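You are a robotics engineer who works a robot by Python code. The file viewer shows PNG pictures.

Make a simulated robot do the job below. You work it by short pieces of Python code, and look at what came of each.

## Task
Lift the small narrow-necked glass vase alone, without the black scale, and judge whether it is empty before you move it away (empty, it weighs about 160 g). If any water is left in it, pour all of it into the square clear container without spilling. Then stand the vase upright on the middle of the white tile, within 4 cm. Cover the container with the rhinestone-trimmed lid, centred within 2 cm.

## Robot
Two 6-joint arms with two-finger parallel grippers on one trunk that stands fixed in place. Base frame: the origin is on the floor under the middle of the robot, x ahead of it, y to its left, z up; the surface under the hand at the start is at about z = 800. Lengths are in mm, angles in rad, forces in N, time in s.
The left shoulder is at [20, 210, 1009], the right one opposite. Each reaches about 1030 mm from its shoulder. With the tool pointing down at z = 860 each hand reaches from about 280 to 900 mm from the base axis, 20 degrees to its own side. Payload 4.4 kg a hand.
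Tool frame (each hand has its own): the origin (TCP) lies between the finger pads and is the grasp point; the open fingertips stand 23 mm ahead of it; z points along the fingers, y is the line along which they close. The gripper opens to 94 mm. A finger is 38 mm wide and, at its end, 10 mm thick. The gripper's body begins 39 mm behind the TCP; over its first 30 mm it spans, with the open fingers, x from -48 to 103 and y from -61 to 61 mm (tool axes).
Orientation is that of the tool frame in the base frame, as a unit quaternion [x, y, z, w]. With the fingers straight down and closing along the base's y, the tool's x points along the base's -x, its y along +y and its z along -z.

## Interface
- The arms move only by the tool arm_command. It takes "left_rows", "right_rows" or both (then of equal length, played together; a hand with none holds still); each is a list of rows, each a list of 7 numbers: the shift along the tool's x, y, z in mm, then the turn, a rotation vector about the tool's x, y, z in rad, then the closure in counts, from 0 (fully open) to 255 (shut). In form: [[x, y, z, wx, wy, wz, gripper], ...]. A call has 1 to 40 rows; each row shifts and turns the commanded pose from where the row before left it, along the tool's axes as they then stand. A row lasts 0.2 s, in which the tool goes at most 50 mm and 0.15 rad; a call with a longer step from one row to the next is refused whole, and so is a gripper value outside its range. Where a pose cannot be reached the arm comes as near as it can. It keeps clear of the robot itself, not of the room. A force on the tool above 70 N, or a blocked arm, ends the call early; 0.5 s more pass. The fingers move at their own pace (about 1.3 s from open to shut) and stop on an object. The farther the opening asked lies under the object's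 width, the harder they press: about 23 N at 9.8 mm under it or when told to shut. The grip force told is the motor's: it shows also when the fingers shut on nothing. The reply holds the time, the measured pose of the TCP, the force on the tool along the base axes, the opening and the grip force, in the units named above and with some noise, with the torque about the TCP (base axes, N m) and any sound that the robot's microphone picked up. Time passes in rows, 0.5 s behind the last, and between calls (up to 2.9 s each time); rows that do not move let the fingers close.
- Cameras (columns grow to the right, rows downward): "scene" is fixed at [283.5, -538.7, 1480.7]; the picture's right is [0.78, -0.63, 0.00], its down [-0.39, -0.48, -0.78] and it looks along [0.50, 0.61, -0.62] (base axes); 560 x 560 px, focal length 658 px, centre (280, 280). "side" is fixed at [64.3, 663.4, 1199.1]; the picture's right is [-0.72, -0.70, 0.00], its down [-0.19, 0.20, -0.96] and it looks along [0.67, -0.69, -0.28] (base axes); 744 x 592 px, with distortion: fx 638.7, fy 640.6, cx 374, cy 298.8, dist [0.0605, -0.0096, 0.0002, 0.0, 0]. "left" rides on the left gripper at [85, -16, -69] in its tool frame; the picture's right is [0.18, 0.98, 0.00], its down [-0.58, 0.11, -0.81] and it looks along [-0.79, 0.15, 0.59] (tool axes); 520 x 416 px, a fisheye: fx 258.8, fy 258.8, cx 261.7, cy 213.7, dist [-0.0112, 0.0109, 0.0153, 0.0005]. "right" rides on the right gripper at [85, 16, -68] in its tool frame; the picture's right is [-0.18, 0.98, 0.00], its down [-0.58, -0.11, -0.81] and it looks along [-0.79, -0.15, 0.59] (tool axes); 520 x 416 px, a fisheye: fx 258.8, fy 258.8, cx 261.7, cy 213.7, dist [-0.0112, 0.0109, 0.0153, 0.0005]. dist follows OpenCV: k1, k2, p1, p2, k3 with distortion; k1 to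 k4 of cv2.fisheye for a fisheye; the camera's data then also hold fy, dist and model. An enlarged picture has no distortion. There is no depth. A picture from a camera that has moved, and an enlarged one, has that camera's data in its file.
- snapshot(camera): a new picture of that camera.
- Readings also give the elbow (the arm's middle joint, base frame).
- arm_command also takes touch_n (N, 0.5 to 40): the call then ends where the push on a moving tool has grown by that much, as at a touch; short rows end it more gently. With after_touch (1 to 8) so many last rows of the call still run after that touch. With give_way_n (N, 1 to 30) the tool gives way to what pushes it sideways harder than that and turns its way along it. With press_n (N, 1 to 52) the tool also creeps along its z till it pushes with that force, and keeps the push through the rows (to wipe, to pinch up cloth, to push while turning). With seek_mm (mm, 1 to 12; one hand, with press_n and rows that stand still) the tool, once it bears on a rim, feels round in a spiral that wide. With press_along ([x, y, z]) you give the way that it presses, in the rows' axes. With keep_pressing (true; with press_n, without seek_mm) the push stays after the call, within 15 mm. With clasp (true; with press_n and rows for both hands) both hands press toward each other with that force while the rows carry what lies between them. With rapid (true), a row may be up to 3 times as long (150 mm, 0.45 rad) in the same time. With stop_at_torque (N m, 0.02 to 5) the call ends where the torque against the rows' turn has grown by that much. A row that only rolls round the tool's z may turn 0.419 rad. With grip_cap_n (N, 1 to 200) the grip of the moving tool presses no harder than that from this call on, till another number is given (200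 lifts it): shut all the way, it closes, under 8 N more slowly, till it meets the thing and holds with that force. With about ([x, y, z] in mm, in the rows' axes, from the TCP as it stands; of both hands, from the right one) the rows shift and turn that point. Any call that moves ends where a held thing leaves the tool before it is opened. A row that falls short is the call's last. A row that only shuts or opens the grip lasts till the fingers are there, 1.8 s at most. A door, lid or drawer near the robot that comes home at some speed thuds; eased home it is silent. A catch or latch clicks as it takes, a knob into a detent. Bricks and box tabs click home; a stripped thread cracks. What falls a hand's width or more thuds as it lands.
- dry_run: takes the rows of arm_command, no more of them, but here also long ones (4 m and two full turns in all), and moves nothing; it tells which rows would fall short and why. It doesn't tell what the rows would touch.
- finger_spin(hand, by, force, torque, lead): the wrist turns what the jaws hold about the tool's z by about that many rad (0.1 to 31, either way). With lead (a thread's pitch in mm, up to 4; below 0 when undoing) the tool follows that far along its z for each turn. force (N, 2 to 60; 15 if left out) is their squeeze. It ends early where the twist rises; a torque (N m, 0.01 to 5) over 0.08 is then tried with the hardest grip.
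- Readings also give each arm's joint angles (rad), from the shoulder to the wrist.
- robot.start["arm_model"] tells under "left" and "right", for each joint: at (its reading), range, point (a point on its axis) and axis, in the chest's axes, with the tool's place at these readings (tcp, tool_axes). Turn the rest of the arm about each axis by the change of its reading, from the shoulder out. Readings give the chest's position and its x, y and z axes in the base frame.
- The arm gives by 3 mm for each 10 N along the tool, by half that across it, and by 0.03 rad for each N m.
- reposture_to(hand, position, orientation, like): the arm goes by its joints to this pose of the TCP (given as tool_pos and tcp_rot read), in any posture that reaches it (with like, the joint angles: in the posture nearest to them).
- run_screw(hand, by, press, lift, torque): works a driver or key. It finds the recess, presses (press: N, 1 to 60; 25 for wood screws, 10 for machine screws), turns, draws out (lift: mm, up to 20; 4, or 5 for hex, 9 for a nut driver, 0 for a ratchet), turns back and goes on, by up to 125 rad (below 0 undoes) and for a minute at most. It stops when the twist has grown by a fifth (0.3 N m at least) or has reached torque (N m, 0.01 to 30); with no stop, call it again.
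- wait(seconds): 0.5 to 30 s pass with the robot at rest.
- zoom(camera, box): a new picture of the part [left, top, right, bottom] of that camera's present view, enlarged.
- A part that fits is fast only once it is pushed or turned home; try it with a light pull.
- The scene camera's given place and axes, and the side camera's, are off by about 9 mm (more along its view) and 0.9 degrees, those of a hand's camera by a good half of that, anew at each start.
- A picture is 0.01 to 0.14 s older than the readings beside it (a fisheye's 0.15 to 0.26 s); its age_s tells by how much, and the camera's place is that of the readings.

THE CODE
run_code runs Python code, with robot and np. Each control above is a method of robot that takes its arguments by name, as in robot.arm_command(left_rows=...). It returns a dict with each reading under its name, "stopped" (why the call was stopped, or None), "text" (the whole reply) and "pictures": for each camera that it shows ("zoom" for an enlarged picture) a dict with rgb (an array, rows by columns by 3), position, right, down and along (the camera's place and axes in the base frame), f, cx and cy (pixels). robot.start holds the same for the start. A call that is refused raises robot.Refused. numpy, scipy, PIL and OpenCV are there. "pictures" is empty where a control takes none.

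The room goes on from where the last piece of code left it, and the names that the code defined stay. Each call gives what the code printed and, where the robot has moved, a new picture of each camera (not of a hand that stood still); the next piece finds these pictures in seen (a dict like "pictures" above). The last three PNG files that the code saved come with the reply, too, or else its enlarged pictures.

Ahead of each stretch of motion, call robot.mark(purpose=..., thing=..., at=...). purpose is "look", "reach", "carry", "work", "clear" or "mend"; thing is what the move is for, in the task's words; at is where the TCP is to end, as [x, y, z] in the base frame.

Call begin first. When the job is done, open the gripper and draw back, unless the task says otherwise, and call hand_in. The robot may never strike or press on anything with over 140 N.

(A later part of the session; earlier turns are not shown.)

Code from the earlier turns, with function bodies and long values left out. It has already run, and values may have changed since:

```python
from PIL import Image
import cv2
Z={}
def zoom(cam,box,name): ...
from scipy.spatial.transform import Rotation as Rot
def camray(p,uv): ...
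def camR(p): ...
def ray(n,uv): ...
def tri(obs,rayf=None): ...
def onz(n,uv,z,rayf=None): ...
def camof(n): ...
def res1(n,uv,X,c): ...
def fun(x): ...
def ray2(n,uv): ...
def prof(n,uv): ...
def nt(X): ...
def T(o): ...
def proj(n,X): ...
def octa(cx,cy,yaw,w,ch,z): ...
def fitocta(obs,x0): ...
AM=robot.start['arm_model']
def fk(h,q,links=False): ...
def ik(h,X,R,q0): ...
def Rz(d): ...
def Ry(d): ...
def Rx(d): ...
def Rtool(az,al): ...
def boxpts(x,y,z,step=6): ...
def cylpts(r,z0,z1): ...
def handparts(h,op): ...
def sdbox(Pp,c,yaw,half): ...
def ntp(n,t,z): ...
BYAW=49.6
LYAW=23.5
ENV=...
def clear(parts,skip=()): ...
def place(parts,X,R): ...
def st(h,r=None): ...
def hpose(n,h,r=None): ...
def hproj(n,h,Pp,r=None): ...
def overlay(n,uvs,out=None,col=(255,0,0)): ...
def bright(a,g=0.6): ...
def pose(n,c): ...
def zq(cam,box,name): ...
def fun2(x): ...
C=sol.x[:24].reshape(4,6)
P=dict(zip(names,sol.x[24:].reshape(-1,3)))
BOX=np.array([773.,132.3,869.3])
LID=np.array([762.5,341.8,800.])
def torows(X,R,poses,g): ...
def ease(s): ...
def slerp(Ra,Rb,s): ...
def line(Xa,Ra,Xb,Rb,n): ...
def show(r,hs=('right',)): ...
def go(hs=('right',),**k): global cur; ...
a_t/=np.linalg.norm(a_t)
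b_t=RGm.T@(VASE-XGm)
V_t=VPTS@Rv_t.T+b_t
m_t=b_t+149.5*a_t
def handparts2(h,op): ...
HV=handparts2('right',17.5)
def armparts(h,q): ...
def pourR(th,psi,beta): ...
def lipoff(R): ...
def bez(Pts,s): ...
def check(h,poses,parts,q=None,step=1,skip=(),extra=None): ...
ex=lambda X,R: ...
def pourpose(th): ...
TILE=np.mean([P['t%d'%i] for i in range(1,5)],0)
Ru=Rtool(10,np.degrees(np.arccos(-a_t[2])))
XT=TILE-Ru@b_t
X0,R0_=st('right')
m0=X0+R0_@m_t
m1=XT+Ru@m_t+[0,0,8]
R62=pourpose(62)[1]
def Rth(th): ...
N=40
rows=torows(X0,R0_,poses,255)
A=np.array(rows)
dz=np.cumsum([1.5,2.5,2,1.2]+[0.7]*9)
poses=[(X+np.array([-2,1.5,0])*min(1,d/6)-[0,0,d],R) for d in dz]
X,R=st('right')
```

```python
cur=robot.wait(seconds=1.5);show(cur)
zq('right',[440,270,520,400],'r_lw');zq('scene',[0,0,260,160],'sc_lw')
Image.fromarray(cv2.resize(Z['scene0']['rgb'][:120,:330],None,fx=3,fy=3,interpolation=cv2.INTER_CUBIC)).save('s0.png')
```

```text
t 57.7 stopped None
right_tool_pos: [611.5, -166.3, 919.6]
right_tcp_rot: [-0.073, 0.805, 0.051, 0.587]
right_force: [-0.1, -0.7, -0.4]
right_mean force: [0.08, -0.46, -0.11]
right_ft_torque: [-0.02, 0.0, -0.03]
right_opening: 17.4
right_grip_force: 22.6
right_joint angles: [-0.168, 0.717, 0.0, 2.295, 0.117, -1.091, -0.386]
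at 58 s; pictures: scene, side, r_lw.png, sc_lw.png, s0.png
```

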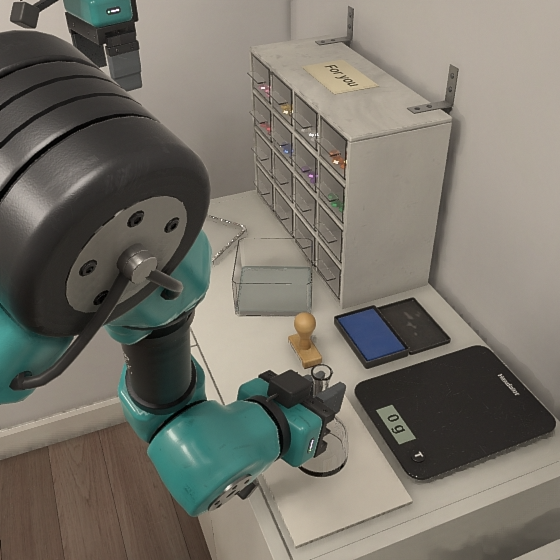

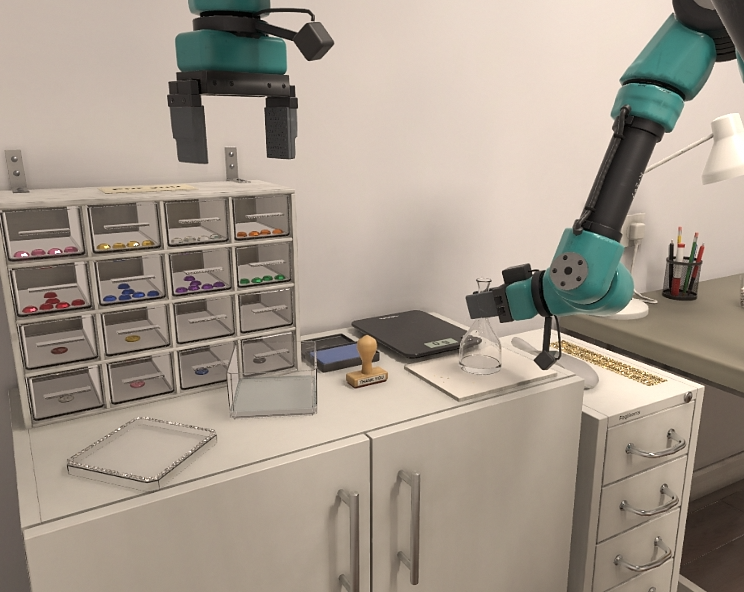

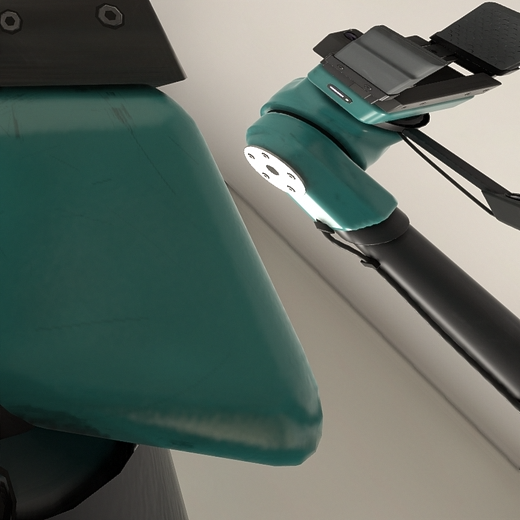

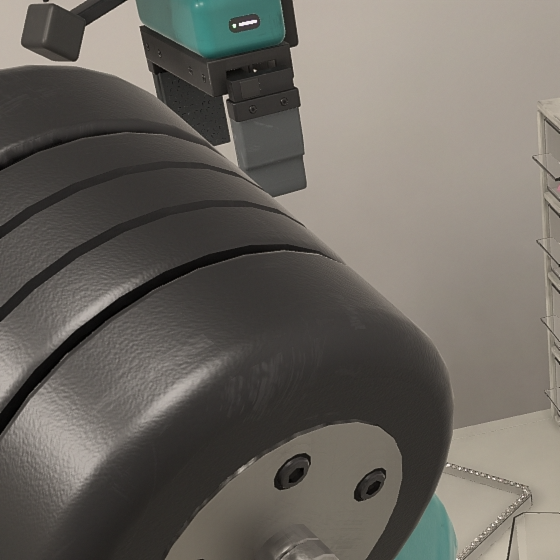

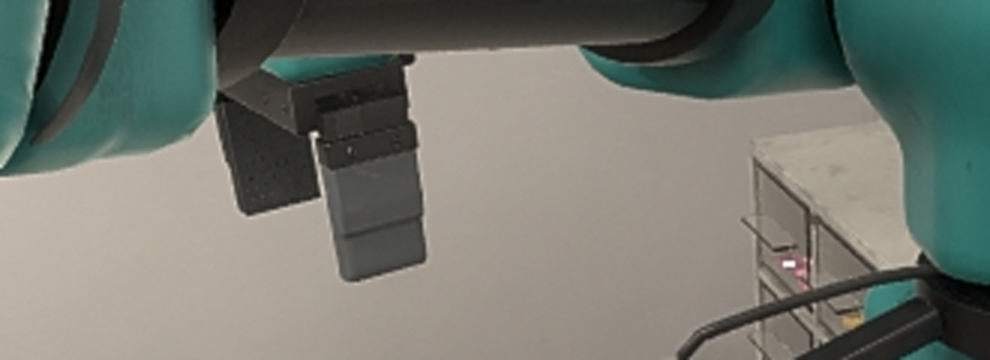

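```python
from scipy.spatial import cKDTree
J6P=np.vstack([cylpts(48,-48,35),cylpts(30,-54,-50),cylpts(42,35,95),cylpts(30,95,112)])
FP=np.vstack([cylpts(44,0,90),cylpts(36,90,250),cylpts(50,250,330)]);EP=cylpts(66,-80,80)
def armparts(h,q):
    m=AM[h];R=np.eye(3);Rs={}
    for i in range(5):
        Rs[i]=R
        if i==2: continue
        a=np.array(m['axis'][i]);R=R@Rot.from_rotvec(a/np.linalg.norm(a)*(q[i]-m['at'][i])).as_matrix()
    sg=1 if h=='right' else -1
    X,RR,L=fk(h,q,True);a6=R@m['axis'][5]*sg;fa=-sg*(R@m['axis'][4]);a4=Rs[3]@m['axis'][3]
    B=np.stack([fa,np.cross(a6,fa),a6],1);B2=np.stack([np.cross(a6,fa),a6,fa],1);B3=np.stack([fa,np.cross(a4,fa),a4],1)
    return dict(j6=J6P@B.T+L[5],fore=FP@B2.T+L[5]+70.5*a6,elbow=EP@B3.T+L[3])
zq('side',[440,0,744,380],'sd_arm')
overlay('sd_arm',proj('sd_arm',np.vstack(list(armparts('right',np.array(cur['right_joint angles'])).values()))))
print([nt(tri(o,ray2)[0]) for o in ([('sc_h',(312,161)),('sd_h',(418,103))],[('sc_h',(226,53)),('sd_h',(208,137))],[('sc_h',(276,42)),('sd_h',(191,124))])])
ENV['cab']=[(ntp(872,463,949),-16.2,[83,198,148])]
ENV['handles']=[(ntp(782,318+97*i,843.5+73.3*j),-16.2,[7.5,27.5,2]) for i in range(4) for j in range(4)]
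ENV['lid']=[(LID+[0,0,6.5],LYAW,[65,65,6.5])]
X,R=st('right');VT=X+R@b_t
ENV['vase']=[(VT+[0,0,35],0,[35,35,35]),(VT+[0,0,110],0,[13,13,40])]
# hand poses in the lid frame (x=u from right to left hand, y=v, z up, origin at the middle of the skirt's lower edge)
HW=65.0
def holdR(lam,w,camv=-1,low=1.5):
    l=np.radians(lam);z=np.array([np.sin(l),0,-np.cos(l)]);x=np.array([0,camv,0.]);R=np.stack([x,np.cross(z,x),z],1)
    sy=-np.sign(R[0,1]);c=np.array([0,sy*w/2,23])
    X=np.array([-HW,0,low+10*np.sin(l)])-R@c;return X,R
def holdL(lam,mu,w,low=1.5):
    l=np.radians(lam);z=np.array([-np.sin(l),0,-np.cos(l)]);x=np.array([0,1,0.]);R=Rx(-mu)@np.stack([x,np.cross(z,x),z],1)
    sy=np.sign(R[0,1]);c=np.array([19,sy*w/2,23]);h0=low+10*np.sin(l)*np.cos(np.radians(mu))
    X=np.array([HW,min(19,0.5*(11.5-h0)/np.tan(np.radians(mu))),h0])-R@c;return X,R
def inlid(pose,c,yaw): return c+Rz(yaw)@pose[0],Rz(yaw)@pose[1]
SEAT=BOX-[0,0,9.5]
def both(pr,pl,wr,wl,qr,ql,skip=('lid',('finger','counter'),('finger','box'))):
    qr,e1=ik('right',*pr,qr);ql,e2=ik('left',*pl,ql)
    a=place(handparts2('right',wr),*pr);a.update(armparts('right',qr));b=place(handparts2('left',wl),*pl);b.update(armparts('left',ql))
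    tr={k:cKDTree(v) for k,v in a.items()}
    dm=min((round(float(t.query(v)[0].min()),1),k,k2) for k,t in tr.items() for k2,v in b.items())
    return qr,ql,max(e1,e2),clear(a,skip)[0],clear(b,skip)[0],dm
for lamR,camv,lamL,mu,wl in [(35,-1,15,25,70),(35,1,15,25,70),(45,-1,15,25,70),(45,-1,20,30,55),(35,-1,20,30,55),(45,-1,12,20,85)]:
    print('---',lamR,camv,lamL,mu,wl)
    qr=np.array([-.8,1.2,0,1.0,0,.5,camv*1.4]);ql=np.array([0,1.1,0,1.0,0,.7,-1])
    for c,yaw in [(LID,LYAW),(SEAT,BYAW)]:
        qr,ql,e,ca,cb,dm=both(inlid(holdR(lamR,30,camv),c,yaw),inlid(holdL(lamL,mu,wl),c,yaw),30,wl,qr,ql)
        print(np.degrees(qr).round(),np.degrees(ql).round(),round(e,3),ca,cb,dm)
```

```text
[array([775. , 290.4, 918.2]), array([775.4, 345.9, 917.7]), array([789.9, 345.3, 917.5])]
--- 35 -1 15 25 70
[-38.  75.   0.  76. -77.  23.  -9.] [ 11.  69.   0.  36.   8.  81. -82.] 0.0 (33.0, 'cam', 'box') (47.8, 'cam', 'counter') (20.0, 'finger', 'finger')
[ -12.   57.    0.   88. -168.  -13.   38.] [ -4.  57.   0.  65.   9.  50. -47.] 0.0 (16.8, 'body', 'stamp') (22.1, 'back', 'handles') (20.0, 'finger', 'finger')
--- 35 1 15 25 70
[-38.  75.   0.  76. -77.  23. 171.] [ 11.  69.   0.  36.   8.  81. -82.] 0.0 (36.9, 'body', 'counter') (47.8, 'cam', 'counter') (20.0, 'finger', 'finger')
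[ -12.   57.    0.   88. -168.  -13.  218.] [ -4.  57.   0.  65.   9.  50. -47.] 0.0 (16.8, 'body', 'stamp') (22.1, 'back', 'handles') (20.0, 'finger', 'finger')
--- 45 -1 15 25 70
[ -35.   74.    0.   82. -118.   23.   27.] [ 11.  69.   0.  36.   8.  81. -82.] 0.0 (26.7, 'body', 'counter') (47.8, 'cam', 'counter') (24.5, 'finger', 'finger')
[-21.  55.   0.  99. -43.  -7. -80.] [ -4.  57.   0.  65.   9.  50. -47.] 0.0 (7.1, 'body', 'stamp') (22.1, 'back', 'handles') (24.5, 'finger', 'finger')
--- 45 -1 20 30 55
[ -35.   74.    0.   82. -118.   23.   27.] [ 12.  80.   0.   9.  13. 100. -82.] 0.009 (26.7, 'body', 'counter') (37.8, 'cam', 'counter') (2.1, 'j6', 'elbow')
[-21.  55.   0.  99. -43.  -7. -80.] [ -2.  58.   0.  60.  18.  55. -55.] 0.0 (7.1, 'body', 'stamp') (21.8, 'finger', 'handles') (40.7, 'finger', 'finger')
--- 35 -1 20 30 55
[-38.  75.   0.  76. -77.  23.  -9.] [ 12.  80.   0.   9.  13. 100. -82.] 0.009 (33.0, 'cam', 'box') (37.8, 'cam', 'counter') (1.3, 'j6', 'elbow')
[ -12.   57.    0.   88. -168.  -13.   38.] [ -2.  58.   0.  60.  18.  55. -55.] 0.0 (16.8, 'body', 'stamp') (21.8, 'finger', 'handles') (36.2, 'finger', 'finger')
--- 45 -1 12 20 85
[ -35.   74.    0.   82. -118.   23.   27.] [ 10.  65.   0.  46.   2.  73. -79.] 0.0 (26.7, 'body', 'counter') (55.2, 'j6', 'handles') (9.1, 'finger', 'finger')
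[-21.  55.   0.  99. -43.  -7. -80.] [ -6.  56.   0.  67.   2.  50. -39.] 0.0 (7.1, 'body', 'stamp') (21.3, 'back', 'handles') (9.1, 'finger', 'finger')
at 58 s; pictures: sd_arm.png
```

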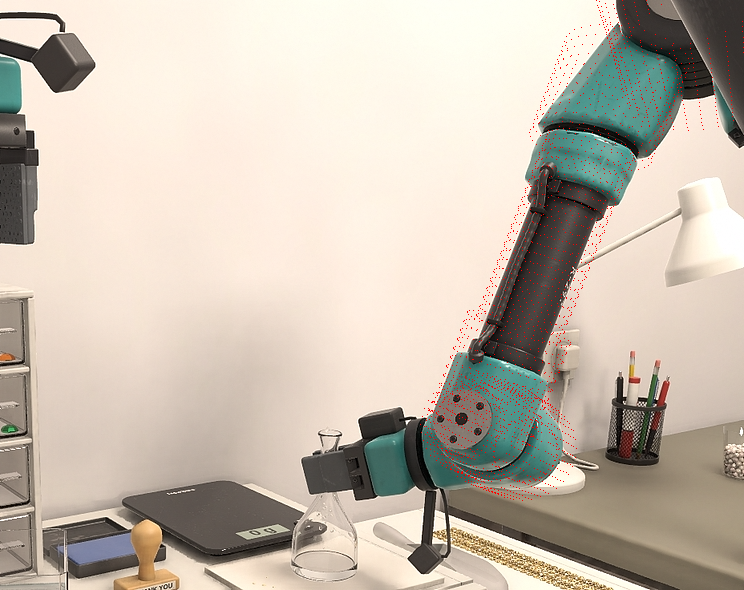

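```python
def both(pr,pl,wr,wl,qr,ql,skip=('lid',('finger','counter'),('finger','box'))):
    qr,e1=ik('right',*pr,qr);ql,e2=ik('left',*pl,ql)
    a=place(handparts2('right',wr),*pr);a.update(armparts('right',qr));b=place(handparts2('left',wl),*pl);b.update(armparts('left',ql))
    tr={k:cKDTree(v) for k,v in a.items()}
    dm=sorted((round(float(t.query(v)[0].min()),1),k,k2) for k,t in tr.items() for k2,v in b.items())[:3]
    return qr,ql,max(e1,e2),clear(a,skip)[0],clear(b,skip)[0],dm
for lamR,wr,camv,lamL,mu,wl in [(22,42,-1,18,30,55),(22,42,-1,18,22,55),(22,42,-1,15,25,62),(18,50,-1,18,25,52),(18,50,1,18,25,52),(25,36,-1,15,22,62),(25,36,-1,18,22,52),(15,58,-1,20,25,46)]:
    print('---',lamR,wr,camv,lamL,mu,wl)
    qr=np.array([-.8,1.2,0,1.0,-.5,.6,camv*1.]);ql=np.array([0,1.1,0,1.0,0,.7,-1])
    for c,yaw in [(LID,LYAW),(LID+[-10,-30,85],LYAW+4),(SEAT+[-15,80,25],BYAW-8),(SEAT,BYAW)]:
        qr,ql,e,ca,cb,dm=both(inlid(holdR(lamR,wr,camv),c,yaw),inlid(holdL(lamL,mu,wl),c,yaw),wr,wl,qr,ql)
        print(np.degrees(qr).round(),np.degrees(ql).round(),round(e,3),ca,cb,dm)
```

```text
--- 22 42 -1 18 30 55
[-41.  82.   0.  54. -34.  41. -51.] [ 12.  75.   0.  21.  13.  92. -83.] 0.0 (31.9, 'cam', 'box') (37.4, 'cam', 'counter') [(1.7, 'fore', 'fore'), (1.9, 'fore', 'elbow'), (3.5, 'j6', 'fore')]
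[-41.  71.   0.  63. -31.  41. -57.] [  9.  62.   0.  39.  14.  85. -78.] 0.0 (93.1, 'cam', 'box') (60.2, 'body', 'handles') [(6.9, 'fore', 'elbow'), (20.1, 'finger', 'finger'), (25.3, 'j6', 'fore')]
[-33.  62.   0.  76. -24.  33. -82.] [  3.  56.   0.  57.  16.  64. -64.] 0.0 (54.1, 'cam', 'handles') (45.3, 'finger', 'handles') [(20.1, 'finger', 'finger'), (32.9, 'body', 'body'), (37.2, 'body', 'finger')]
[ -26.   60.    0.   78.  -17.   31. -102.] [ -2.  57.   0.  62.  16.  52. -54.] 0.0 (29.6, 'finger', 'stamp') (22.6, 'finger', 'handles') [(20.1, 'finger', 'finger'), (32.9, 'body', 'body'), (37.2, 'body', 'finger')]
--- 22 42 -1 18 22 55
[-41.  82.   0.  54. -34.  41. -51.] [ 11.  76.   0.  20.   5.  93. -79.] 0.0 (31.9, 'cam', 'box') (31.9, 'j6', 'handles') [(0.9, 'fore', 'elbow'), (1.2, 'fore', 'fore'), (1.9, 'wrist', 'fore')]
[-41.  71.   0.  63. -31.  41. -57.] [  7.  63.   0.  37.   7.  87. -73.] 0.0 (93.1, 'cam', 'box') (52.6, 'j6', 'cab') [(2.2, 'fore', 'elbow'), (12.9, 'fore', 'fore'), (14.2, 'wrist', 'fore')]
[-33.  62.   0.  76. -24.  33. -82.] [  1.  57.   0.  54.   9.  68. -56.] 0.0 (54.1, 'cam', 'handles') (39.4, 'back', 'handles') [(20.1, 'finger', 'finger'), (33.0, 'body', 'body'), (37.5, 'body', 'finger')]
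[ -26.   60.    0.   78.  -17.   31. -102.] [ -3.  59.   0.  58.   9.  58. -46.] 0.0 (29.6, 'finger', 'stamp') (12.0, 'back', 'handles') [(20.1, 'finger', 'finger'), (33.0, 'body', 'body'), (37.5, 'body', 'finger')]
--- 22 42 -1 15 25 62
[-41.  82.   0.  54. -34.  41. -51.] [ 11.  70.   0.  34.   8.  82. -82.] 0.0 (31.9, 'cam', 'box') (45.8, 'j6', 'handles') [(3.0, 'fore', 'elbow'), (7.4, 'wrist', 'fore'), (12.4, 'finger', 'finger')]
[-41.  71.   0.  63. -31.  41. -57.] [  8.  60.   0.  45.   9.  79. -75.] 0.0 (93.1, 'cam', 'box') (62.2, 'body', 'handles') [(12.4, 'finger', 'finger'), (15.8, 'fore', 'elbow'), (24.8, 'wrist', 'fore')]
[-33.  62.   0.  76. -24.  33. -82.] [  1.  55.   0.  60.  10.  61. -58.] 0.0 (54.1, 'cam', 'handles') (45.5, 'finger', 'handles') [(12.4, 'finger', 'finger'), (25.3, 'body', 'body'), (28.1, 'body', 'finger')]
[ -26.   60.    0.   78.  -17.   31. -102.] [ -4.  57.   0.  64.   9.  51. -47.] 0.0 (29.6, 'finger', 'stamp') (20.4, 'back', 'handles') [(12.4, 'finger', 'finger'), (25.3, 'body', 'body'), (28.1, 'body', 'finger')]
--- 18 50 -1 18 25 52
[-41.  85.   0.  44. -27.  49. -58.] [ 11.  77.   0.  18.   8.  94. -81.] 0.0 (30.2, 'cam', 'box') (35.6, 'j6', 'handles') [(0.7, 'fore', 'fore'), (1.0, 'j6', 'fore'), (1.3, 'fore', 'elbow')]
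[-41.  74.   0.  55. -26.  49. -63.] [  8.  63.   0.  37.   9.  86. -75.] 0.0 (95.4, 'cam', 'box') (54.4, 'body', 'handles') [(2.4, 'fore', 'elbow'), (6.7, 'fore', 'fore'), (11.1, 'wrist', 'fore')]
[-34.  64.   0.  71. -22.  40. -84.] [  2.  57.   0.  55.  11.  67. -59.] 0.0 (47.1, 'cam', 'handles') (40.8, 'back', 'handles') [(14.0, 'finger', 'finger'), (24.7, 'body', 'body'), (30.4, 'body', 'finger')]
[ -26.   62.    0.   74.  -18.   37. -102.] [ -3.  59.   0.  60.  11.  56. -49.] 0.0 (31.6, 'finger', 'stamp') (15.8, 'back', 'handles') [(14.0, 'finger', 'finger'), (24.7, 'body', 'body'), (30.4, 'body', 'finger')]
--- 18 50 1 18 25 52
[-41.  85.   0.  44. -27.  49. 122.] [ 11.  77.   0.  18.   8.  94. -81.] 0.0 (54.8, 'body', 'counter') (35.6, 'j6', 'handles') [(0.7, 'fore', 'fore'), (1.0, 'j6', 'fore'), (1.3, 'fore', 'elbow')]
[-41.  74.   0.  55. -26.  49. 117.] [  8.  63.   0.  37.   9.  86. -75.] 0.0 (107.7, 'back', 'box') (54.4, 'body', 'handles') [(2.4, 'fore', 'elbow'), (6.7, 'fore', 'fore'), (11.1, 'wrist', 'fore')]
[-34.  64.   0.  71. -22.  40.  96.] [  2.  57.   0.  55.  11.  67. -59.] 0.0 (71.3, 'body', 'box') (40.8, 'back', 'handles') [(14.0, 'finger', 'finger'), (24.7, 'body', 'body'), (30.4, 'body', 'finger')]
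[-26.  62.   0.  74. -18.  37.  78.] [ -3.  59.   0.  60.  11.  56. -49.] 0.0 (31.6, 'finger', 'stamp') (15.8, 'back', 'handles') [(14.0, 'finger', 'finger'), (24.7, 'body', 'body'), (30.4, 'body', 'finger')]
--- 25 36 -1 15 22 62
[-41.  80.   0.  60. -40.  35. -44.] [ 10.  70.   0.  34.   5.  83. -80.] 0.0 (32.6, 'cam', 'box') (41.3, 'j6', 'handles') [(1.5, 'fore', 'elbow'), (10.5, 'wrist', 'fore'), (18.9, 'finger', 'finger')]
[-41.  69.   0.  68. -36.  36. -52.] [  7.  60.   0.  45.   6.  80. -73.] 0.0 (91.0, 'cam', 'box') (59.7, 'body', 'handles') [(14.0, 'fore', 'elbow'), (18.9, 'finger', 'finger'), (27.6, 'wrist', 'fore')]
[-33.  61.   0.  80. -27.  28. -79.] [  1.  55.   0.  59.   7.  63. -56.] 0.0 (59.9, 'cam', 'handles') (44.4, 'back', 'handles') [(18.9, 'finger', 'finger'), (32.4, 'body', 'body'), (35.4, 'body', 'finger')]
[ -25.   59.    0.   81.  -16.   27. -103.] [ -4.  58.   0.  62.   6.  53. -44.] 0.0 (27.2, 'body', 'stamp') (16.5, 'back', 'handles') [(18.9, 'finger', 'finger'), (32.4, 'body', 'body'), (35.4, 'body', 'finger')]
--- 25 36 -1 18 22 52
[-41.  80.   0.  60. -40.  35. -44.] [ 11.  77.   0.  17.   5.  95. -79.] 0.0 (32.6, 'cam', 'box') (31.2, 'j6', 'handles') [(1.2, 'fore', 'elbow'), (1.5, 'wrist', 'fore'), (1.9, 'fore', 'fore')]
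[-41.  69.   0.  68. -36.  36. -52.] [  7.  64.   0.  36.   7.  87. -73.] 0.0 (91.0, 'cam', 'box') (51.4, 'j6', 'cab') [(1.3, 'fore', 'elbow'), (21.9, 'wrist', 'fore'), (23.2, 'fore', 'fore')]
[-33.  61.   0.  80. -27.  28. -79.] [  1.  58.   0.  54.   9.  69. -57.] 0.0 (59.9, 'cam', 'handles') (38.2, 'back', 'handles') [(29.4, 'finger', 'finger'), (41.5, 'body', 'body'), (47.7, 'body', 'finger')]
[ -25.   59.    0.   81.  -16.   27. -103.] [ -3.  59.   0.  58.   9.  58. -46.] 0.0 (27.2, 'body', 'stamp') (11.4, 'back', 'handles') [(29.4, 'finger', 'finger'), (41.5, 'body', 'body'), (47.7, 'body', 'finger')]
--- 15 58 -1 20 25 46
[-41.  90.   0.  33. -23.  58. -63.] [ 11.  80.   0.  10.   8. 100. -80.] 0.029 (28.2, 'cam', 'box') (35.0, 'j6', 'handles') [(0.8, 'wrist', 'fore'), (1.3, 'fore', 'elbow'), (1.3, 'fore', 'fore')]
[-41.  77.   0.  48. -23.  56. -66.] [  8.  85.   0. -12.  11. 115. -70.] 0.0 (96.7, 'cam', 'box') (49.3, 'body', 'handles') [(0.7, 'j6', 'fore'), (0.7, 'wrist', 'fore'), (0.9, 'fore', 'fore')]
[-34.  66.   0.  66. -20.  46. -86.] [  2.  96.   0. -34.  13. 117. -49.] 0.0 (42.1, 'cam', 'handles') (35.9, 'back', 'handles') [(0.8, 'j6', 'fore'), (8.8, 'fore', 'fore'), (11.7, 'finger', 'finger')]
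[ -27.   63.    0.   71.  -18.   42. -101.] [ -2. 102.   0. -39.  12. 111. -38.] 0.0 (26.4, 'cam', 'cab') (12.5, 'back', 'handles') [(0.9, 'j6', 'fore'), (11.7, 'finger', 'finger'), (18.9, 'fore', 'fore')]
at 58 s; pictures: none, as the robot has not moved
```

```python
import itertools,time
def holdR(lam,mu,w,dv=0,low=1.5):
    l=np.radians(lam);z=np.array([np.sin(l),0,-np.cos(l)]);x=np.array([0,-1,0.]);R=Rx(-mu)@np.stack([x,np.cross(z,x),z],1)
    sy=-np.sign(R[0,1]);c=np.array([0,sy*w/2,23])
    X=np.array([-HW,dv,low+10*np.sin(l)+19*abs(np.sin(np.radians(mu)))])-R@c;return X,R
def wof(lam,mu): return 16.5/np.sin(np.radians(lam))/np.cos(np.radians(mu))-10
SK=('lid',('finger','counter'),('finger','box'))
def arm(h,pose,w,q):
    q,e=ik(h,*pose,q);a=place(handparts2(h,w),*pose);a.update(armparts(h,q));return q,e,a
RS={};LS={}
for lam,mu in itertools.product([24,28,32],[0,-5]):
    q=np.array([-.8,1.2,0,1.0,-.5,.6,-1]);o=[]
    for c,yaw in [(LID,LYAW),(SEAT,BYAW)]:
        q,e,a=arm('right',inlid(holdR(lam,mu,wof(lam,mu)),c,yaw),wof(lam,mu),q);o.append((q,clear(a,SK)[0],cKDTree(np.vstack([a[k] for k in('wrist','j6','fore','elbow')])),cKDTree(np.vstack([a[k] for k in('finger','body','back','cam')]))))
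    RS[lam,mu]=o;print('R',lam,mu,round(wof(lam,mu)),[(np.degrees(x[0]).round(),x[1]) for x in o])
for lam,mu in itertools.product([11,13,15],[15,20,26]):
    q=np.array([0,1.1,0,1.0,0,.7,-1]);o=[]
    for c,yaw in [(LID,LYAW),(SEAT,BYAW)]:
        q,e,a=arm('left',inlid(holdL(lam,mu,wof(lam,mu)),c,yaw),wof(lam,mu),q);o.append((q,clear(a,SK)[0],np.vstack(list(a.values()))))
    LS[lam,mu]=o;print('L',lam,mu,round(wof(lam,mu)),[(np.degrees(x[0]).round(),x[1]) for x in o])
for kr,a in RS.items():
    print(kr,'  '.join('%s:%d/%d/%d'%(kl,a[0][2].query(b[0][2])[0].min(),a[1][2].query(b[1][2])[0].min(),a[0][3].query(b[0][2])[0].min()) for kl,b in LS.items()))
```

```text
R 24 0 31 [(array([-41.,  80.,   0.,  60., -39.,  36., -46.]), (32.3, 'cam', 'box')), (array([ -25.,   59.,    0.,   81.,  -17.,   27., -103.]), (26.9, 'body', 'stamp'))]
R 24 -5 31 [(array([-40.,  79.,   0.,  60., -32.,  33., -50.]), (21.2, 'cam', 'box')), (array([ -25.,   60.,    0.,   77.,   -6.,   32., -111.]), (26.2, 'body', 'stamp'))]
R 28 0 25 [(array([-40.,  78.,   0.,  67., -50.,  29., -35.]), (32.5, 'cam', 'box')), (array([ -25.,   58.,    0.,   84.,  -15.,   22., -104.]), (22.2, 'body', 'stamp'))]
R 28 -5 25 [(array([-40.,  77.,   0.,  67., -44.,  26., -39.]), (21.6, 'cam', 'box')), (array([ -24.,   59.,    0.,   80.,   -3.,   27., -114.]), (21.5, 'body', 'stamp'))]
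R 32 0 21 [(array([-39.,  76.,   0.,  73., -66.,  25., -20.]), (32.6, 'cam', 'box')), (array([ -13.,   57.,    0.,   84., -178.,  -18.,   47.]), (17.4, 'body', 'stamp'))]
R 32 -5 21 [(array([-39.,  75.,   0.,  74., -62.,  20., -21.]), (22.5, 'cam', 'box')), (array([ -12.,   57.,    0.,   85., -168.,  -20.,   40.]), (16.7, 'body', 'stamp'))]
L 11 15 80 [(array([  9.,  65.,   0.,  47.,  -3.,  72., -75.]), (52.1, 'j6', 'handles')), (array([ -7.,  58.,   0.,  65.,  -3.,  54., -34.]), (15.9, 'back', 'handles'))]
L 11 20 82 [(array([ 10.,  64.,   0.,  47.,   2.,  72., -79.]), (55.8, 'body', 'counter')), (array([ -6.,  56.,   0.,  67.,   1.,  49., -38.]), (21.6, 'back', 'handles'))]
L 11 26 86 [(array([ 11.,  64.,   0.,  47.,   8.,  71., -83.]), (45.6, 'cam', 'counter')), (array([ -5.,  55.,   0.,  70.,   7.,  43., -44.]), (24.2, 'finger', 'handles'))]
L 13 15 66 [(array([  9.,  68.,   0.,  40.,  -2.,  78., -76.]), (42.3, 'j6', 'handles')), (array([ -6.,  59.,   0.,  61.,  -1.,  57., -36.]), (11.2, 'back', 'handles'))]
L 13 20 68 [(array([ 10.,  67.,   0.,  40.,   3.,  77., -79.]), (46.0, 'j6', 'handles')), (array([ -5.,  57.,   0.,  64.,   3.,  52., -40.]), (17.1, 'back', 'handles'))]
L 13 26 72 [(array([ 11.,  67.,   0.,  41.,   8.,  77., -83.]), (45.3, 'cam', 'counter')), (array([ -4.,  56.,   0.,  67.,   8.,  47., -46.]), (23.5, 'finger', 'handles'))]
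L 15 15 56 [(array([  9.,  72.,   0.,  31.,  -2.,  85., -76.]), (31.6, 'j6', 'handles')), (array([ -5.,  60.,   0.,  58.,   1.,  61., -38.]), (6.7, 'back', 'handles'))]
L 15 20 58 [(array([ 10.,  71.,   0.,  32.,   3.,  84., -79.]), (37.3, 'j6', 'handles')), (array([ -4.,  59.,   0.,  61.,   5.,  56., -42.]), (12.8, 'back', 'handles'))]
L 15 26 61 [(array([ 11.,  70.,   0.,  33.,   9.,  83., -82.]), (44.9, 'cam', 'counter')), (array([ -4.,  57.,   0.,  64.,  10.,  50., -48.]), (21.6, 'back', 'handles'))]
(24, 0) (11, 15):9/26/5  (11, 20):17/29/2  (11, 26):26/33/1  (13, 15):1/36/18  (13, 20):1/40/16  (13, 26):6/45/13  (15, 15):1/45/29  (15, 20):0/48/27  (15, 26):0/55/24
(24, -5) (11, 15):13/14/5  (11, 20):20/17/2  (11, 26):31/23/1  (13, 15):2/25/18  (13, 20):2/30/16  (13, 26):12/36/13  (15, 15):1/34/29  (15, 20):1/40/27  (15, 26):2/47/24
(28, 0) (11, 15):17/40/11  (11, 20):25/43/8  (11, 26):35/47/4  (13, 15):1/50/24  (13, 20):6/54/22  (13, 26):16/59/19  (15, 15):1/59/35  (15, 20):2/62/33  (15, 26):1/69/30
(28, -5) (11, 15):21/27/11  (11, 20):29/31/8  (11, 26):39/36/4  (13, 15):2/38/24  (13, 20):10/42/22  (13, 26):20/49/19  (15, 15):0/47/35  (15, 20):1/52/33  (15, 26):2/59/30
(32, 0) (11, 15):32/56/15  (11, 20):39/59/13  (11, 26):48/66/9  (13, 15):13/72/29  (13, 20):22/75/27  (13, 26):32/81/24  (15, 15):1/85/39  (15, 20):1/89/38  (15, 26):12/94/35
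(32, -5) (11, 15):38/60/15  (11, 20):46/65/13  (11, 26):57/73/9  (13, 15):19/74/29  (13, 20):27/79/27  (13, 26):38/87/23  (15, 15):2/86/39  (15, 20):7/92/37  (15, 26):18/95/34
at 58 s; pictures: none, as the robot has not moved
```

```python
def holdL(lam,mu,sig,w,dv=2,low=1.5):
    B=np.stack([[0,1,0.],[1,0,0.],[0,0,-1.]],1)
    R=Rx(-mu)@Ry(lam)@Rz(sig)@B
    c=np.array([19,w/2,23]);cs=np.array([[x,y,23] for x in(19,-19) for y in(w/2,w/2+10)])
    h0=low+(R@c)[2]-(cs@R.T)[:,2].min()
    return np.array([HW,dv,h0])-R@c,R
LS={}
for lam,mu,sig,w in itertools.product([2,5],[32,38],[15,25],[58,70]):
    X,R=holdL(lam,mu,sig,w);hin=(X+R@[19,-w/2,23])[2];hc=(X+R@[19,w/2,23])[2]
    if hin<16: continue
    q=np.array([0,1.1,0,1.0,0,.7,-1]);o=[]
    for c,yaw in [(LID,LYAW),(SEAT,BYAW)]:
        q,e,a=arm('left',inlid((X,R),c,yaw),w,q);o.append((q,clear(a,SK)[0],np.vstack(list(a.values()))))
    print((lam,mu,sig,w),round(hin),round(hc,1),[(np.degrees(x[0][3:]).round(),x[1]) for x in o],['%d/%d/%d'%(a[0][2].query(o[0][2])[0].min(),a[1][2].query(o[1][2])[0].min(),a[0][3].query(o[0][2])[0].min()) for a in (RS[28,0],RS[32,0])])
```

```text
(2, 32, 25, 58) 19 4.0 [(array([ 49.,  14.,  61., -61.]), (41.5, 'cam', 'counter')), (array([ 73.,   2.,  30., -16.]), (20.8, 'finger', 'handles'))] ['41/36/31', '50/54/39']
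(2, 32, 25, 70) 22 4.0 [(array([ 51.,  14.,  59., -61.]), (43.0, 'cam', 'counter')), (array([ 74.,   2.,  30., -16.]), (20.0, 'finger', 'handles'))] ['41/31/26', '50/48/31']
(2, 38, 15, 70) 16 3.4 [(array([ 52.,  21.,  60., -77.]), (26.0, 'cam', 'counter')), (array([ 77.,  13.,  24., -37.]), (25.9, 'finger', 'cab'))] ['53/36/21', '61/60/25']
(2, 38, 25, 58) 21 4.4 [(array([ 48.,  21.,  62., -66.]), (32.2, 'cam', 'counter')), (array([ 75.,  13.,  26., -27.]), (21.2, 'finger', 'handles'))] ['49/46/33', '61/69/40']
(2, 38, 25, 70) 24 4.4 [(array([ 50.,  21.,  61., -67.]), (33.9, 'cam', 'counter')), (array([ 75.,  13.,  25., -27.]), (20.7, 'finger', 'handles'))] ['53/41/27', '61/64/31']
(5, 32, 15, 70) 18 3.6 [(array([ 49.,  14.,  64., -72.]), (38.8, 'cam', 'counter')), (array([ 73.,   7.,  33., -30.]), (23.6, 'finger', 'cab'))] ['43/40/22', '51/59/26']
(5, 32, 25, 58) 21 4.4 [(array([ 45.,  14.,  66., -61.]), (44.4, 'cam', 'counter')), (array([ 70.,   7.,  34., -21.]), (19.5, 'back', 'handles'))] ['30/48/36', '46/69/42']
(5, 32, 25, 70) 25 4.4 [(array([ 47.,  14.,  65., -61.]), (46.1, 'cam', 'counter')), (array([ 71.,   6.,  34., -20.]), (19.5, 'back', 'handles'))] ['36/44/27', '50/63/31']
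(5, 38, 15, 58) 17 3.8 [(array([ 46.,  21.,  66., -76.]), (27.2, 'cam', 'counter')), (array([ 74.,  17.,  29., -41.]), (25.4, 'finger', 'cab'))] ['43/55/33', '60/80/38']
(5, 38, 15, 70) 20 3.8 [(array([ 48.,  21.,  65., -77.]), (28.5, 'cam', 'counter')), (array([ 74.,  17.,  28., -41.]), (25.4, 'finger', 'cab'))] ['50/50/22', '62/75/26']
(5, 38, 25, 58) 23 4.7 [(array([ 44.,  20.,  67., -65.]), (34.9, 'cam', 'counter')), (array([ 72.,  16.,  30., -31.]), (21.4, 'finger', 'handles'))] ['37/59/37', '54/84/42']
(5, 38, 25, 70) 27 4.7 [(array([ 46.,  21.,  66., -66.]), (36.8, 'cam', 'counter')), (array([ 73.,  16.,  30., -30.]), (21.3, 'finger', 'handles'))] ['43/54/27', '60/79/32']
at 58 s; pictures: none, as the robot has not moved
```

```python
WR,WL=30,66
HRp=holdR(28,0,WR);HLp=holdL(5,36,20,WL)
print(HRp[0],HLp[0])
def cnt(w): return 255*(1-w/94.4)
HOVR=inlid((HRp[0]+[-18,0,45],HRp[1]),LID,LYAW);HOVL=inlid((HLp[0]+[8,0,50],HLp[1]),LID,LYAW)
X0,R0_=st('right');XL0,RL0=st('left')
N=20
XW=np.array([560,-120,1075.]);RW=Rtool(15,62)
pr=[(bez([X0,X0-55*R0_[:,2]+[0,0,25],X0-70*R0_[:,2]+[0,0,100],XW],ease(s)),slerp(R0_,RW,ease(s)**2)) for s in np.arange(1,N+1)/N]
pl=[(bez([XL0,XL0+[80,60,-60],HOVL[0]+[-20,10,130],HOVL[0]],ease(s)),slerp(RL0,HOVL[1],ease(s))) for s in np.arange(1,N+1)/N]
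qw=check('right',pr,handparts2('right',60),step=2)
ql=check('left',pl,handparts2('left',94),step=3)
qh,e=ik('right',*HOVR,np.radians([-40,78,0,67,-50,29,-35]));print(np.degrees(qh))
b=place(handparts2('left',WL),*HOVL);b.update(armparts('left',ql));tb=cKDTree(np.vstack(list(b.values())))
for s in np.linspace(0,1,13):
    q=qw+s*(qh-qw);X,R=fk('right',q);a=place(handparts2('right',WR),X,R);a.update(armparts('right',q))
    print(X,clear(a)[:2],round(tb.query(np.vstack(list(a.values())))[0].min()))
```

```text
[-62.6   0.   33.5] [42.6 -6.9 41.6]
0 [ 610.4 -166.5  920.5] [-10.  41.   0. 131.   7. -62. -22.]  [(14.4, 'finger', 'vase'), (20.6, 'body', 'vase')] 
2 [ 602.5 -167.9  927.6] [-10.  40.   0. 133.   7. -62. -22.]  [(14.4, 'finger', 'vase'), (29.1, 'body', 'vase')] 
4 [ 590.  -169.9  941.7] [-11.  37.   0. 135.   8. -62. -23.]  [(15.5, 'finger', 'vase'), (45.2, 'body', 'vase')] 
6 [ 576.7 -171.3  962.1] [-12.  34.   0. 137.   9. -59. -23.]  [(17.9, 'finger', 'vase'), (64.3, 'body', 'vase')] 
8 [ 565.4 -170.3  987. ] [-13.  29.   0. 137.  12. -55. -24.]  [(25.2, 'finger', 'vase'), (82.8, 'body', 'vase')] 
10 [ 558.  -165.3 1013.3] [-16.  25.   0. 137.  15. -49. -27.]  [(41.2, 'finger', 'vase'), (99.0, 'body', 'vase')] 
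12 [ 555.  -155.8 1037.3] [-18.  22.   0. 135.  20. -42. -31.]  [(60.7, 'finger', 'vase'), (113.8, 'body', 'vase')] 
14 [ 555.5 -143.  1056. ] [-20.  20.   0. 132.  25. -35. -36.]  [(76.4, 'finger', 'vase'), (125.2, 'body', 'vase')] 
16 [ 557.7 -129.9 1068.3] [-21.  19.   0. 129.  31. -31. -41.]  [(87.1, 'finger', 'vase'), (132.2, 'body', 'vase')] 
18 [ 559.7 -121.3 1074.3] [-22.  19.   0. 127.  35. -28. -45.]  [(92.1, 'finger', 'vase'), (135.9, 'body', 'vase')] 
19 [ 560. -120. 1075.] [-22.  19.   0. 127.  36. -28. -46.]  [(92.7, 'finger', 'vase'), (136.4, 'body', 'vase')] 
0 [ 618.1  283.  1183. ] [-11.  23.   0.  85. -20.  76.  17.]  [(245.0, 'finger', 'handles'), (248.6, 'finger', 'cab')] 
3 [ 641.8  299.3 1164.2] [ -8.  26.   0.  83. -18.  72.   9.]  [(225.2, 'finger', 'handles'), (230.3, 'finger', 'cab')] 
6 [ 685.6  323.9 1123.8] [ -3.  31.   0.  77. -12.  67.  -7.]  [(187.6, 'finger', 'handles'), (193.5, 'back', 'cab')] 
9 [ 736.5  344.9 1064.2] [  2.  39.   0.  68.  -3.  65. -26.]  [(134.1, 'finger', 'handles'), (134.3, 'back', 'handles')] 
12 [778.8 356.  994.6] [  7.  48.   0.  57.   6.  65. -45.]  [(84.1, 'back', 'handles'), (85.7, 'finger', 'handles')] 
15 [803.  357.7 931.2] [ 10.  57.   0.  49.  14.  68. -59.]  [(53.5, 'finger', 'handles'), (64.6, 'back', 'handles')] 
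18 [811.2 355.9 894.4] [ 11.  61.   0.  44.  17.  70. -66.]  [(45.3, 'finger', 'lid'), (47.9, 'finger', 'handles')] 
19 [811.6 355.7 891.6] [ 11.  62.   0.  44.  18.  70. -67.]  [(43.0, 'finger', 'lid'), (45.9, 'finger', 'handles')] 
[-41.7  72.4   0.   71.6 -48.8  30.4 -34.7]
[ 560. -120. 1075.] [(94.4, 'finger', 'vase'), (136.4, 'body', 'vase')] 318
[ 587.6  -75.3 1070.1] [(103.8, 'finger', 'vase'), (118.6, 'body', 'vase')] 289
[ 610.3  -30.8 1062.1] [(111.8, 'cam', 'vase'), (120.6, 'body', 'vase')] 260
[ 628.5   12.7 1050.9] [(111.5, 'cam', 'vase'), (139.1, 'body', 'vase')] 230
[ 643.    54.6 1036.9] [(118.1, 'cam', 'vase'), (139.6, 'finger', 'stamp')] 198
[ 654.3   94.4 1020.3] [(125.7, 'finger', 'box'), (132.6, 'finger', 'stamp')] 167
[ 663.2  131.8 1001.7] [(103.9, 'finger', 'box'), (125.6, 'cam', 'stamp')] 135
[670.2 166.7 981.5] [(90.0, 'finger', 'box'), (113.0, 'cam', 'stamp')] 106
[675.8 199.2 960.4] [(76.7, 'finger', 'box'), (96.3, 'cam', 'box')] 79
[680.4 229.4 939. ] [(67.4, 'finger', 'box'), (77.0, 'cam', 'box')] 58
[684.  257.7 917.8] [(66.1, 'finger', 'box'), (68.7, 'cam', 'box')] 47
[686.9 284.3 897.5] [(62.3, 'finger', 'counter'), (63.0, 'finger', 'lid')] 32
[688.6 309.7 878.5] [(42.2, 'finger', 'lid'), (45.5, 'finger', 'counter')] 28
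at 58 s; pictures: none, as the robot has not moved
```

```python
rr=torows(X0,R0_,pr,[cnt(58)]*12+[cnt(WR)]*8);rl=torows(XL0,RL0,pl,cnt(WL))
print(robot.dry_run(right_rows=rr,left_rows=rl)['text'])
robot.mark(purpose='clear',thing='glass vase',at=XW.tolist())
go(right_rows=[[0,0,0,0,0,0,cnt(58)]])
assert cur['right_opening']>50
go(('right','left'),right_rows=rr,left_rows=rl)
zq('side',[410,250,570,410],'sd_v3')
```

```text
every row is in reach
t 58.7 stopped None
right_tool_pos: [611.5, -166.3, 919.6]
right_tcp_rot: [-0.073, 0.805, 0.051, 0.587]
right_force: [0.2, 0.9, 0.0]
right_mean force: [-0.02, 0.09, 0.15]
right_ft_torque: [-0.01, -0.01, 0.01]
right_opening: 57.4
right_grip_force: 0.0
right_joint angles: [-0.168, 0.717, 0.0, 2.295, 0.117, -1.091, -0.386]
right joints allow a turn about the tool's z of: [3.316, -2.618]
t 63.2 stopped None
left_tool_pos: [811.2, 354.1, 892.7]
left_tcp_rot: [0.389, 0.868, -0.24, 0.195]
left_force: [-0.3, -0.5, -0.1]
left_ft_torque: [0.01, 0.0, -0.01]
left_opening: 66.1
left_grip_force: 0.0
left_joint angles: [0.197, 1.072, 0.0, 0.764, 0.304, 1.216, -1.159]
right_tool_pos: [559.8, -121.4, 1077.2]
right_tcp_rot: [-0.108, 0.849, 0.069, 0.513]
right_force: [-0.6, 0.5, -0.7]
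right_ft_torque: [-0.01, -0.01, 0.01]
right_opening: 30.1
right_grip_force: 0.0
right_joint angles: [-0.389, 0.323, 0.0, 2.22, 0.62, -0.489, -0.78]
left joints allow a turn about the tool's z of: [1.745, -4.014]
right joints allow a turn about the tool's z of: [3.84, -2.094]
at 63 s; pictures: scene, right, left, side, sd_v3.png
```

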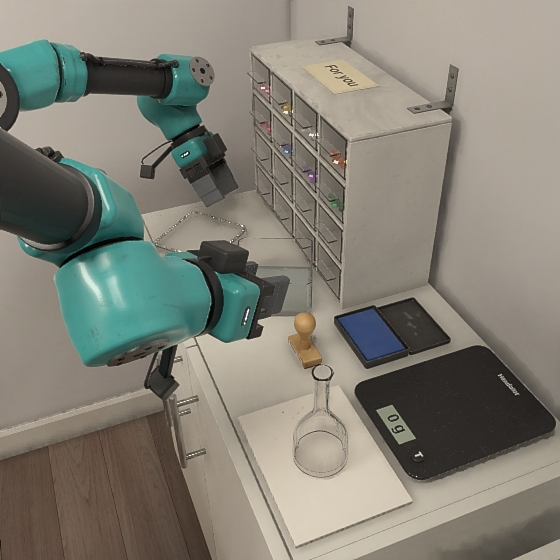

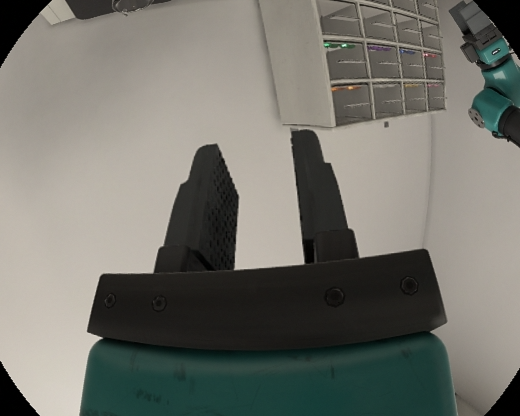

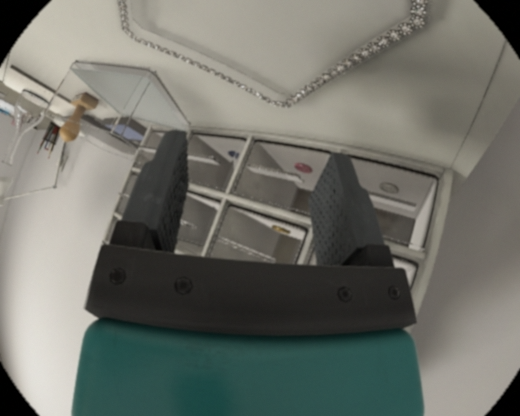

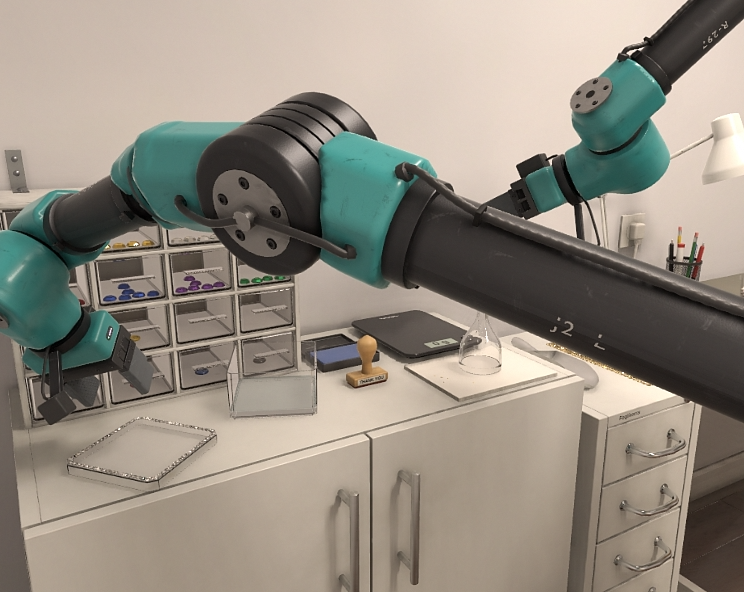

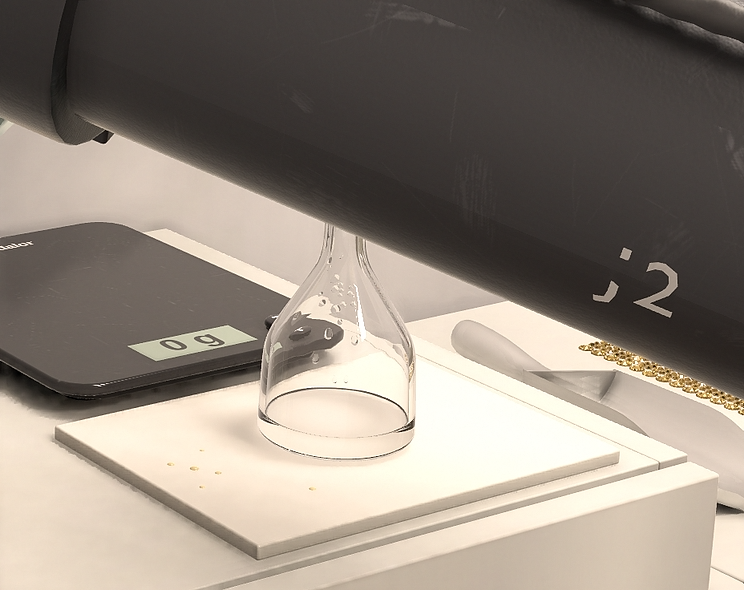

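```python
zq('scene',[140,135,270,265],'sc_l2');zq('left',[100,0,440,180],'l_l2')
stL2=st('left')
robot.mark(purpose='reach',thing='rhinestone-trimmed lid',at=inlid(HRp,LID,LYAW)[0].tolist())
cur=robot.reposture_to(hand='right',position=HOVR[0].tolist(),orientation=Rot.from_matrix(HOVR[1]).as_quat().tolist(),like=qh.tolist());show(cur,('right','left'))
zq('side',[30,320,260,500],'sd_l2')
```

```text
t 66.9 stopped None
left_tool_pos: [811.2, 353.9, 892.5]
left_tcp_rot: [0.389, 0.868, -0.24, 0.195]
left_force: [0.2, 0.4, 0.9]
left_ft_torque: [0.0, 0.01, 0.01]
left_opening: 66.1
left_grip_force: 0.0
left_joint angles: [0.197, 1.072, 0.0, 0.766, 0.304, 1.216, -1.159]
right_tool_pos: [688.8, 309.6, 878.9]
right_tcp_rot: [0.812, -0.532, 0.131, -0.202]
right_force: [0.4, -0.3, -0.2]
right_ft_torque: [0.0, 0.0, -0.01]
right_opening: 30.1
right_grip_force: 0.1
right_joint angles: [-0.73, 1.264, 0.0, 1.244, -0.838, 0.534, -0.618]
at 67 s; pictures: scene, right, side, sc_l2.png, l_l2.png, sd_l2.png
```

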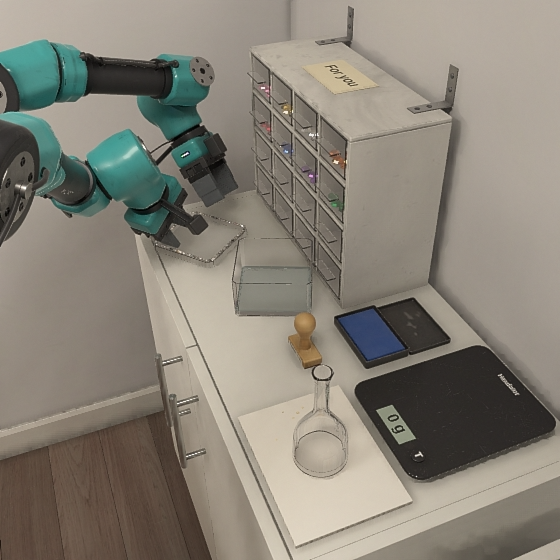

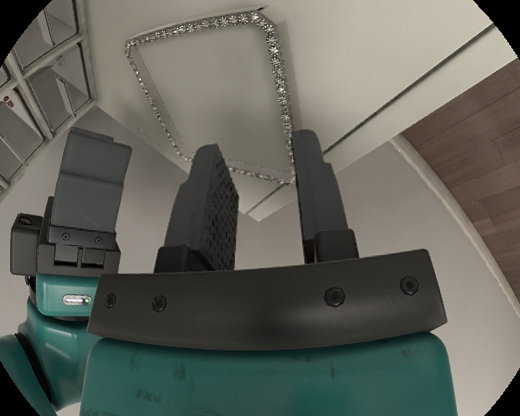

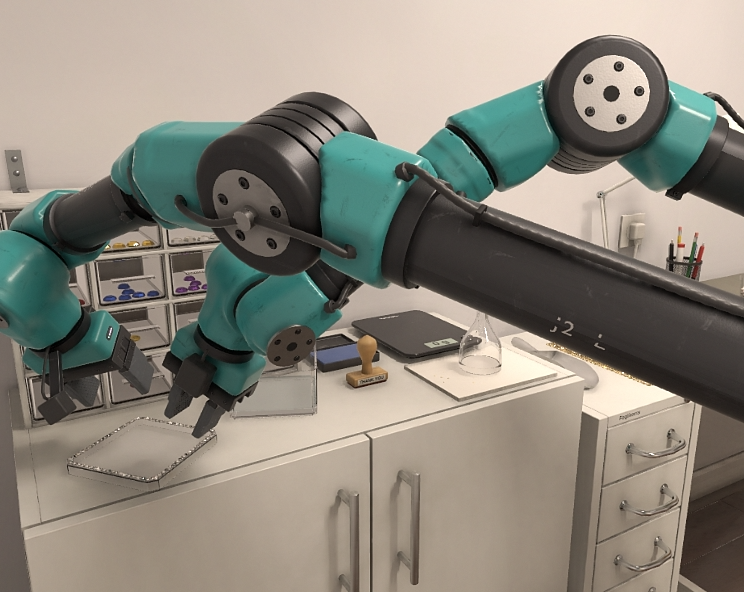

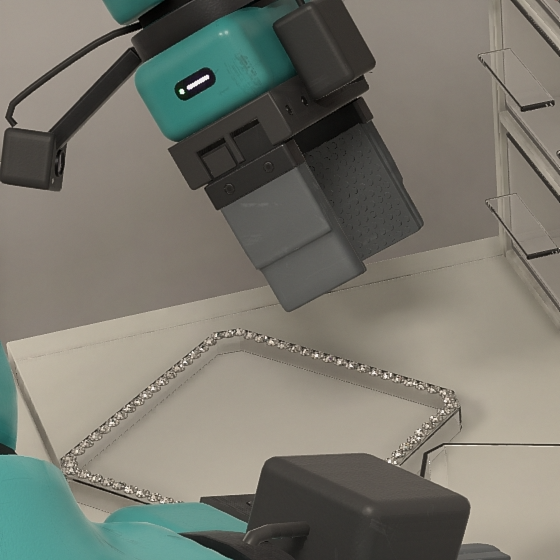

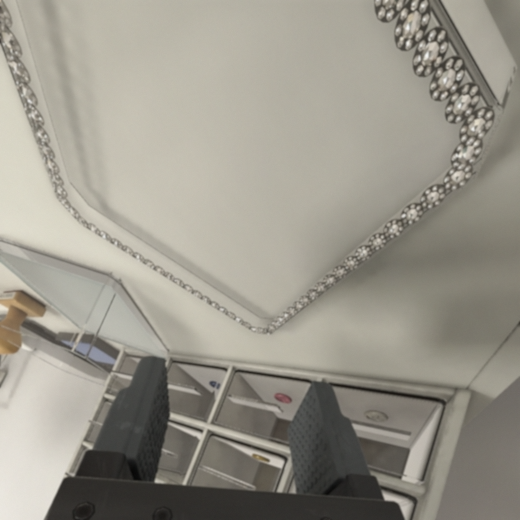

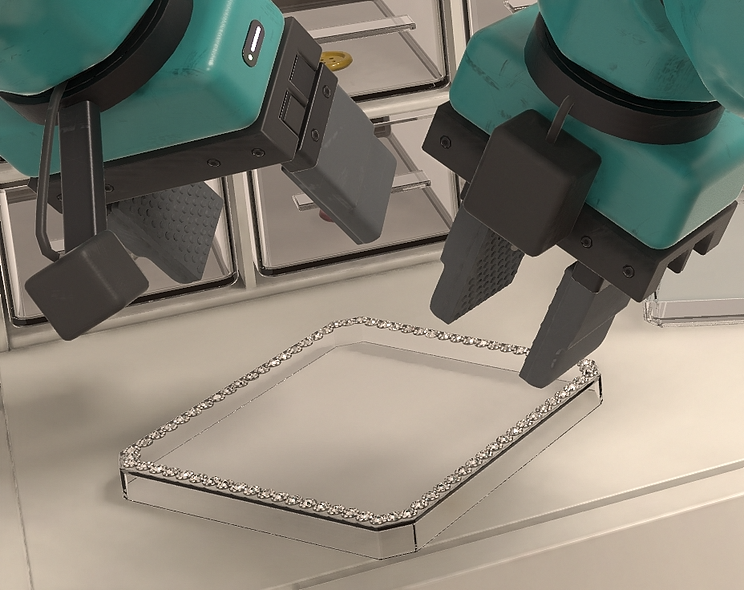

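```python
def poly(Q,n=25): return np.vstack([np.linspace(a,b,n,endpoint=False) for a,b in zip(Q,np.roll(Q,-1,0))])
def lidout(c,yaw,w=130,h=12): return np.vstack([poly(octa(c[0],c[1],yaw,w,8.6,c[2]+d)) for d in(0,h)])
def tips(h):
    X,R=st(h);o=cur[h+'_opening']/2
    return np.vstack([poly(np.array([[19,k*o,23],[-19,k*o,23],[-19,k*(o+10),23],[19,k*(o+10),23]]),14) for k in(1,-1)])@R.T+X
def projf(n,X):
    o,R=pose(n,C);X=X[((X-o)@R)[:,2]>5];return proj(n,X)
zq('right',[110,0,330,200],'r_l2')
A=np.vstack([lidout(LID,LYAW),tips('left'),tips('right')])
for n in ['r_l2','l_l2','sd_l2']: overlay(n,projf(n,A))
```

```text
at 67 s; pictures: r_l2.png, l_l2.png, sd_l2.png
```

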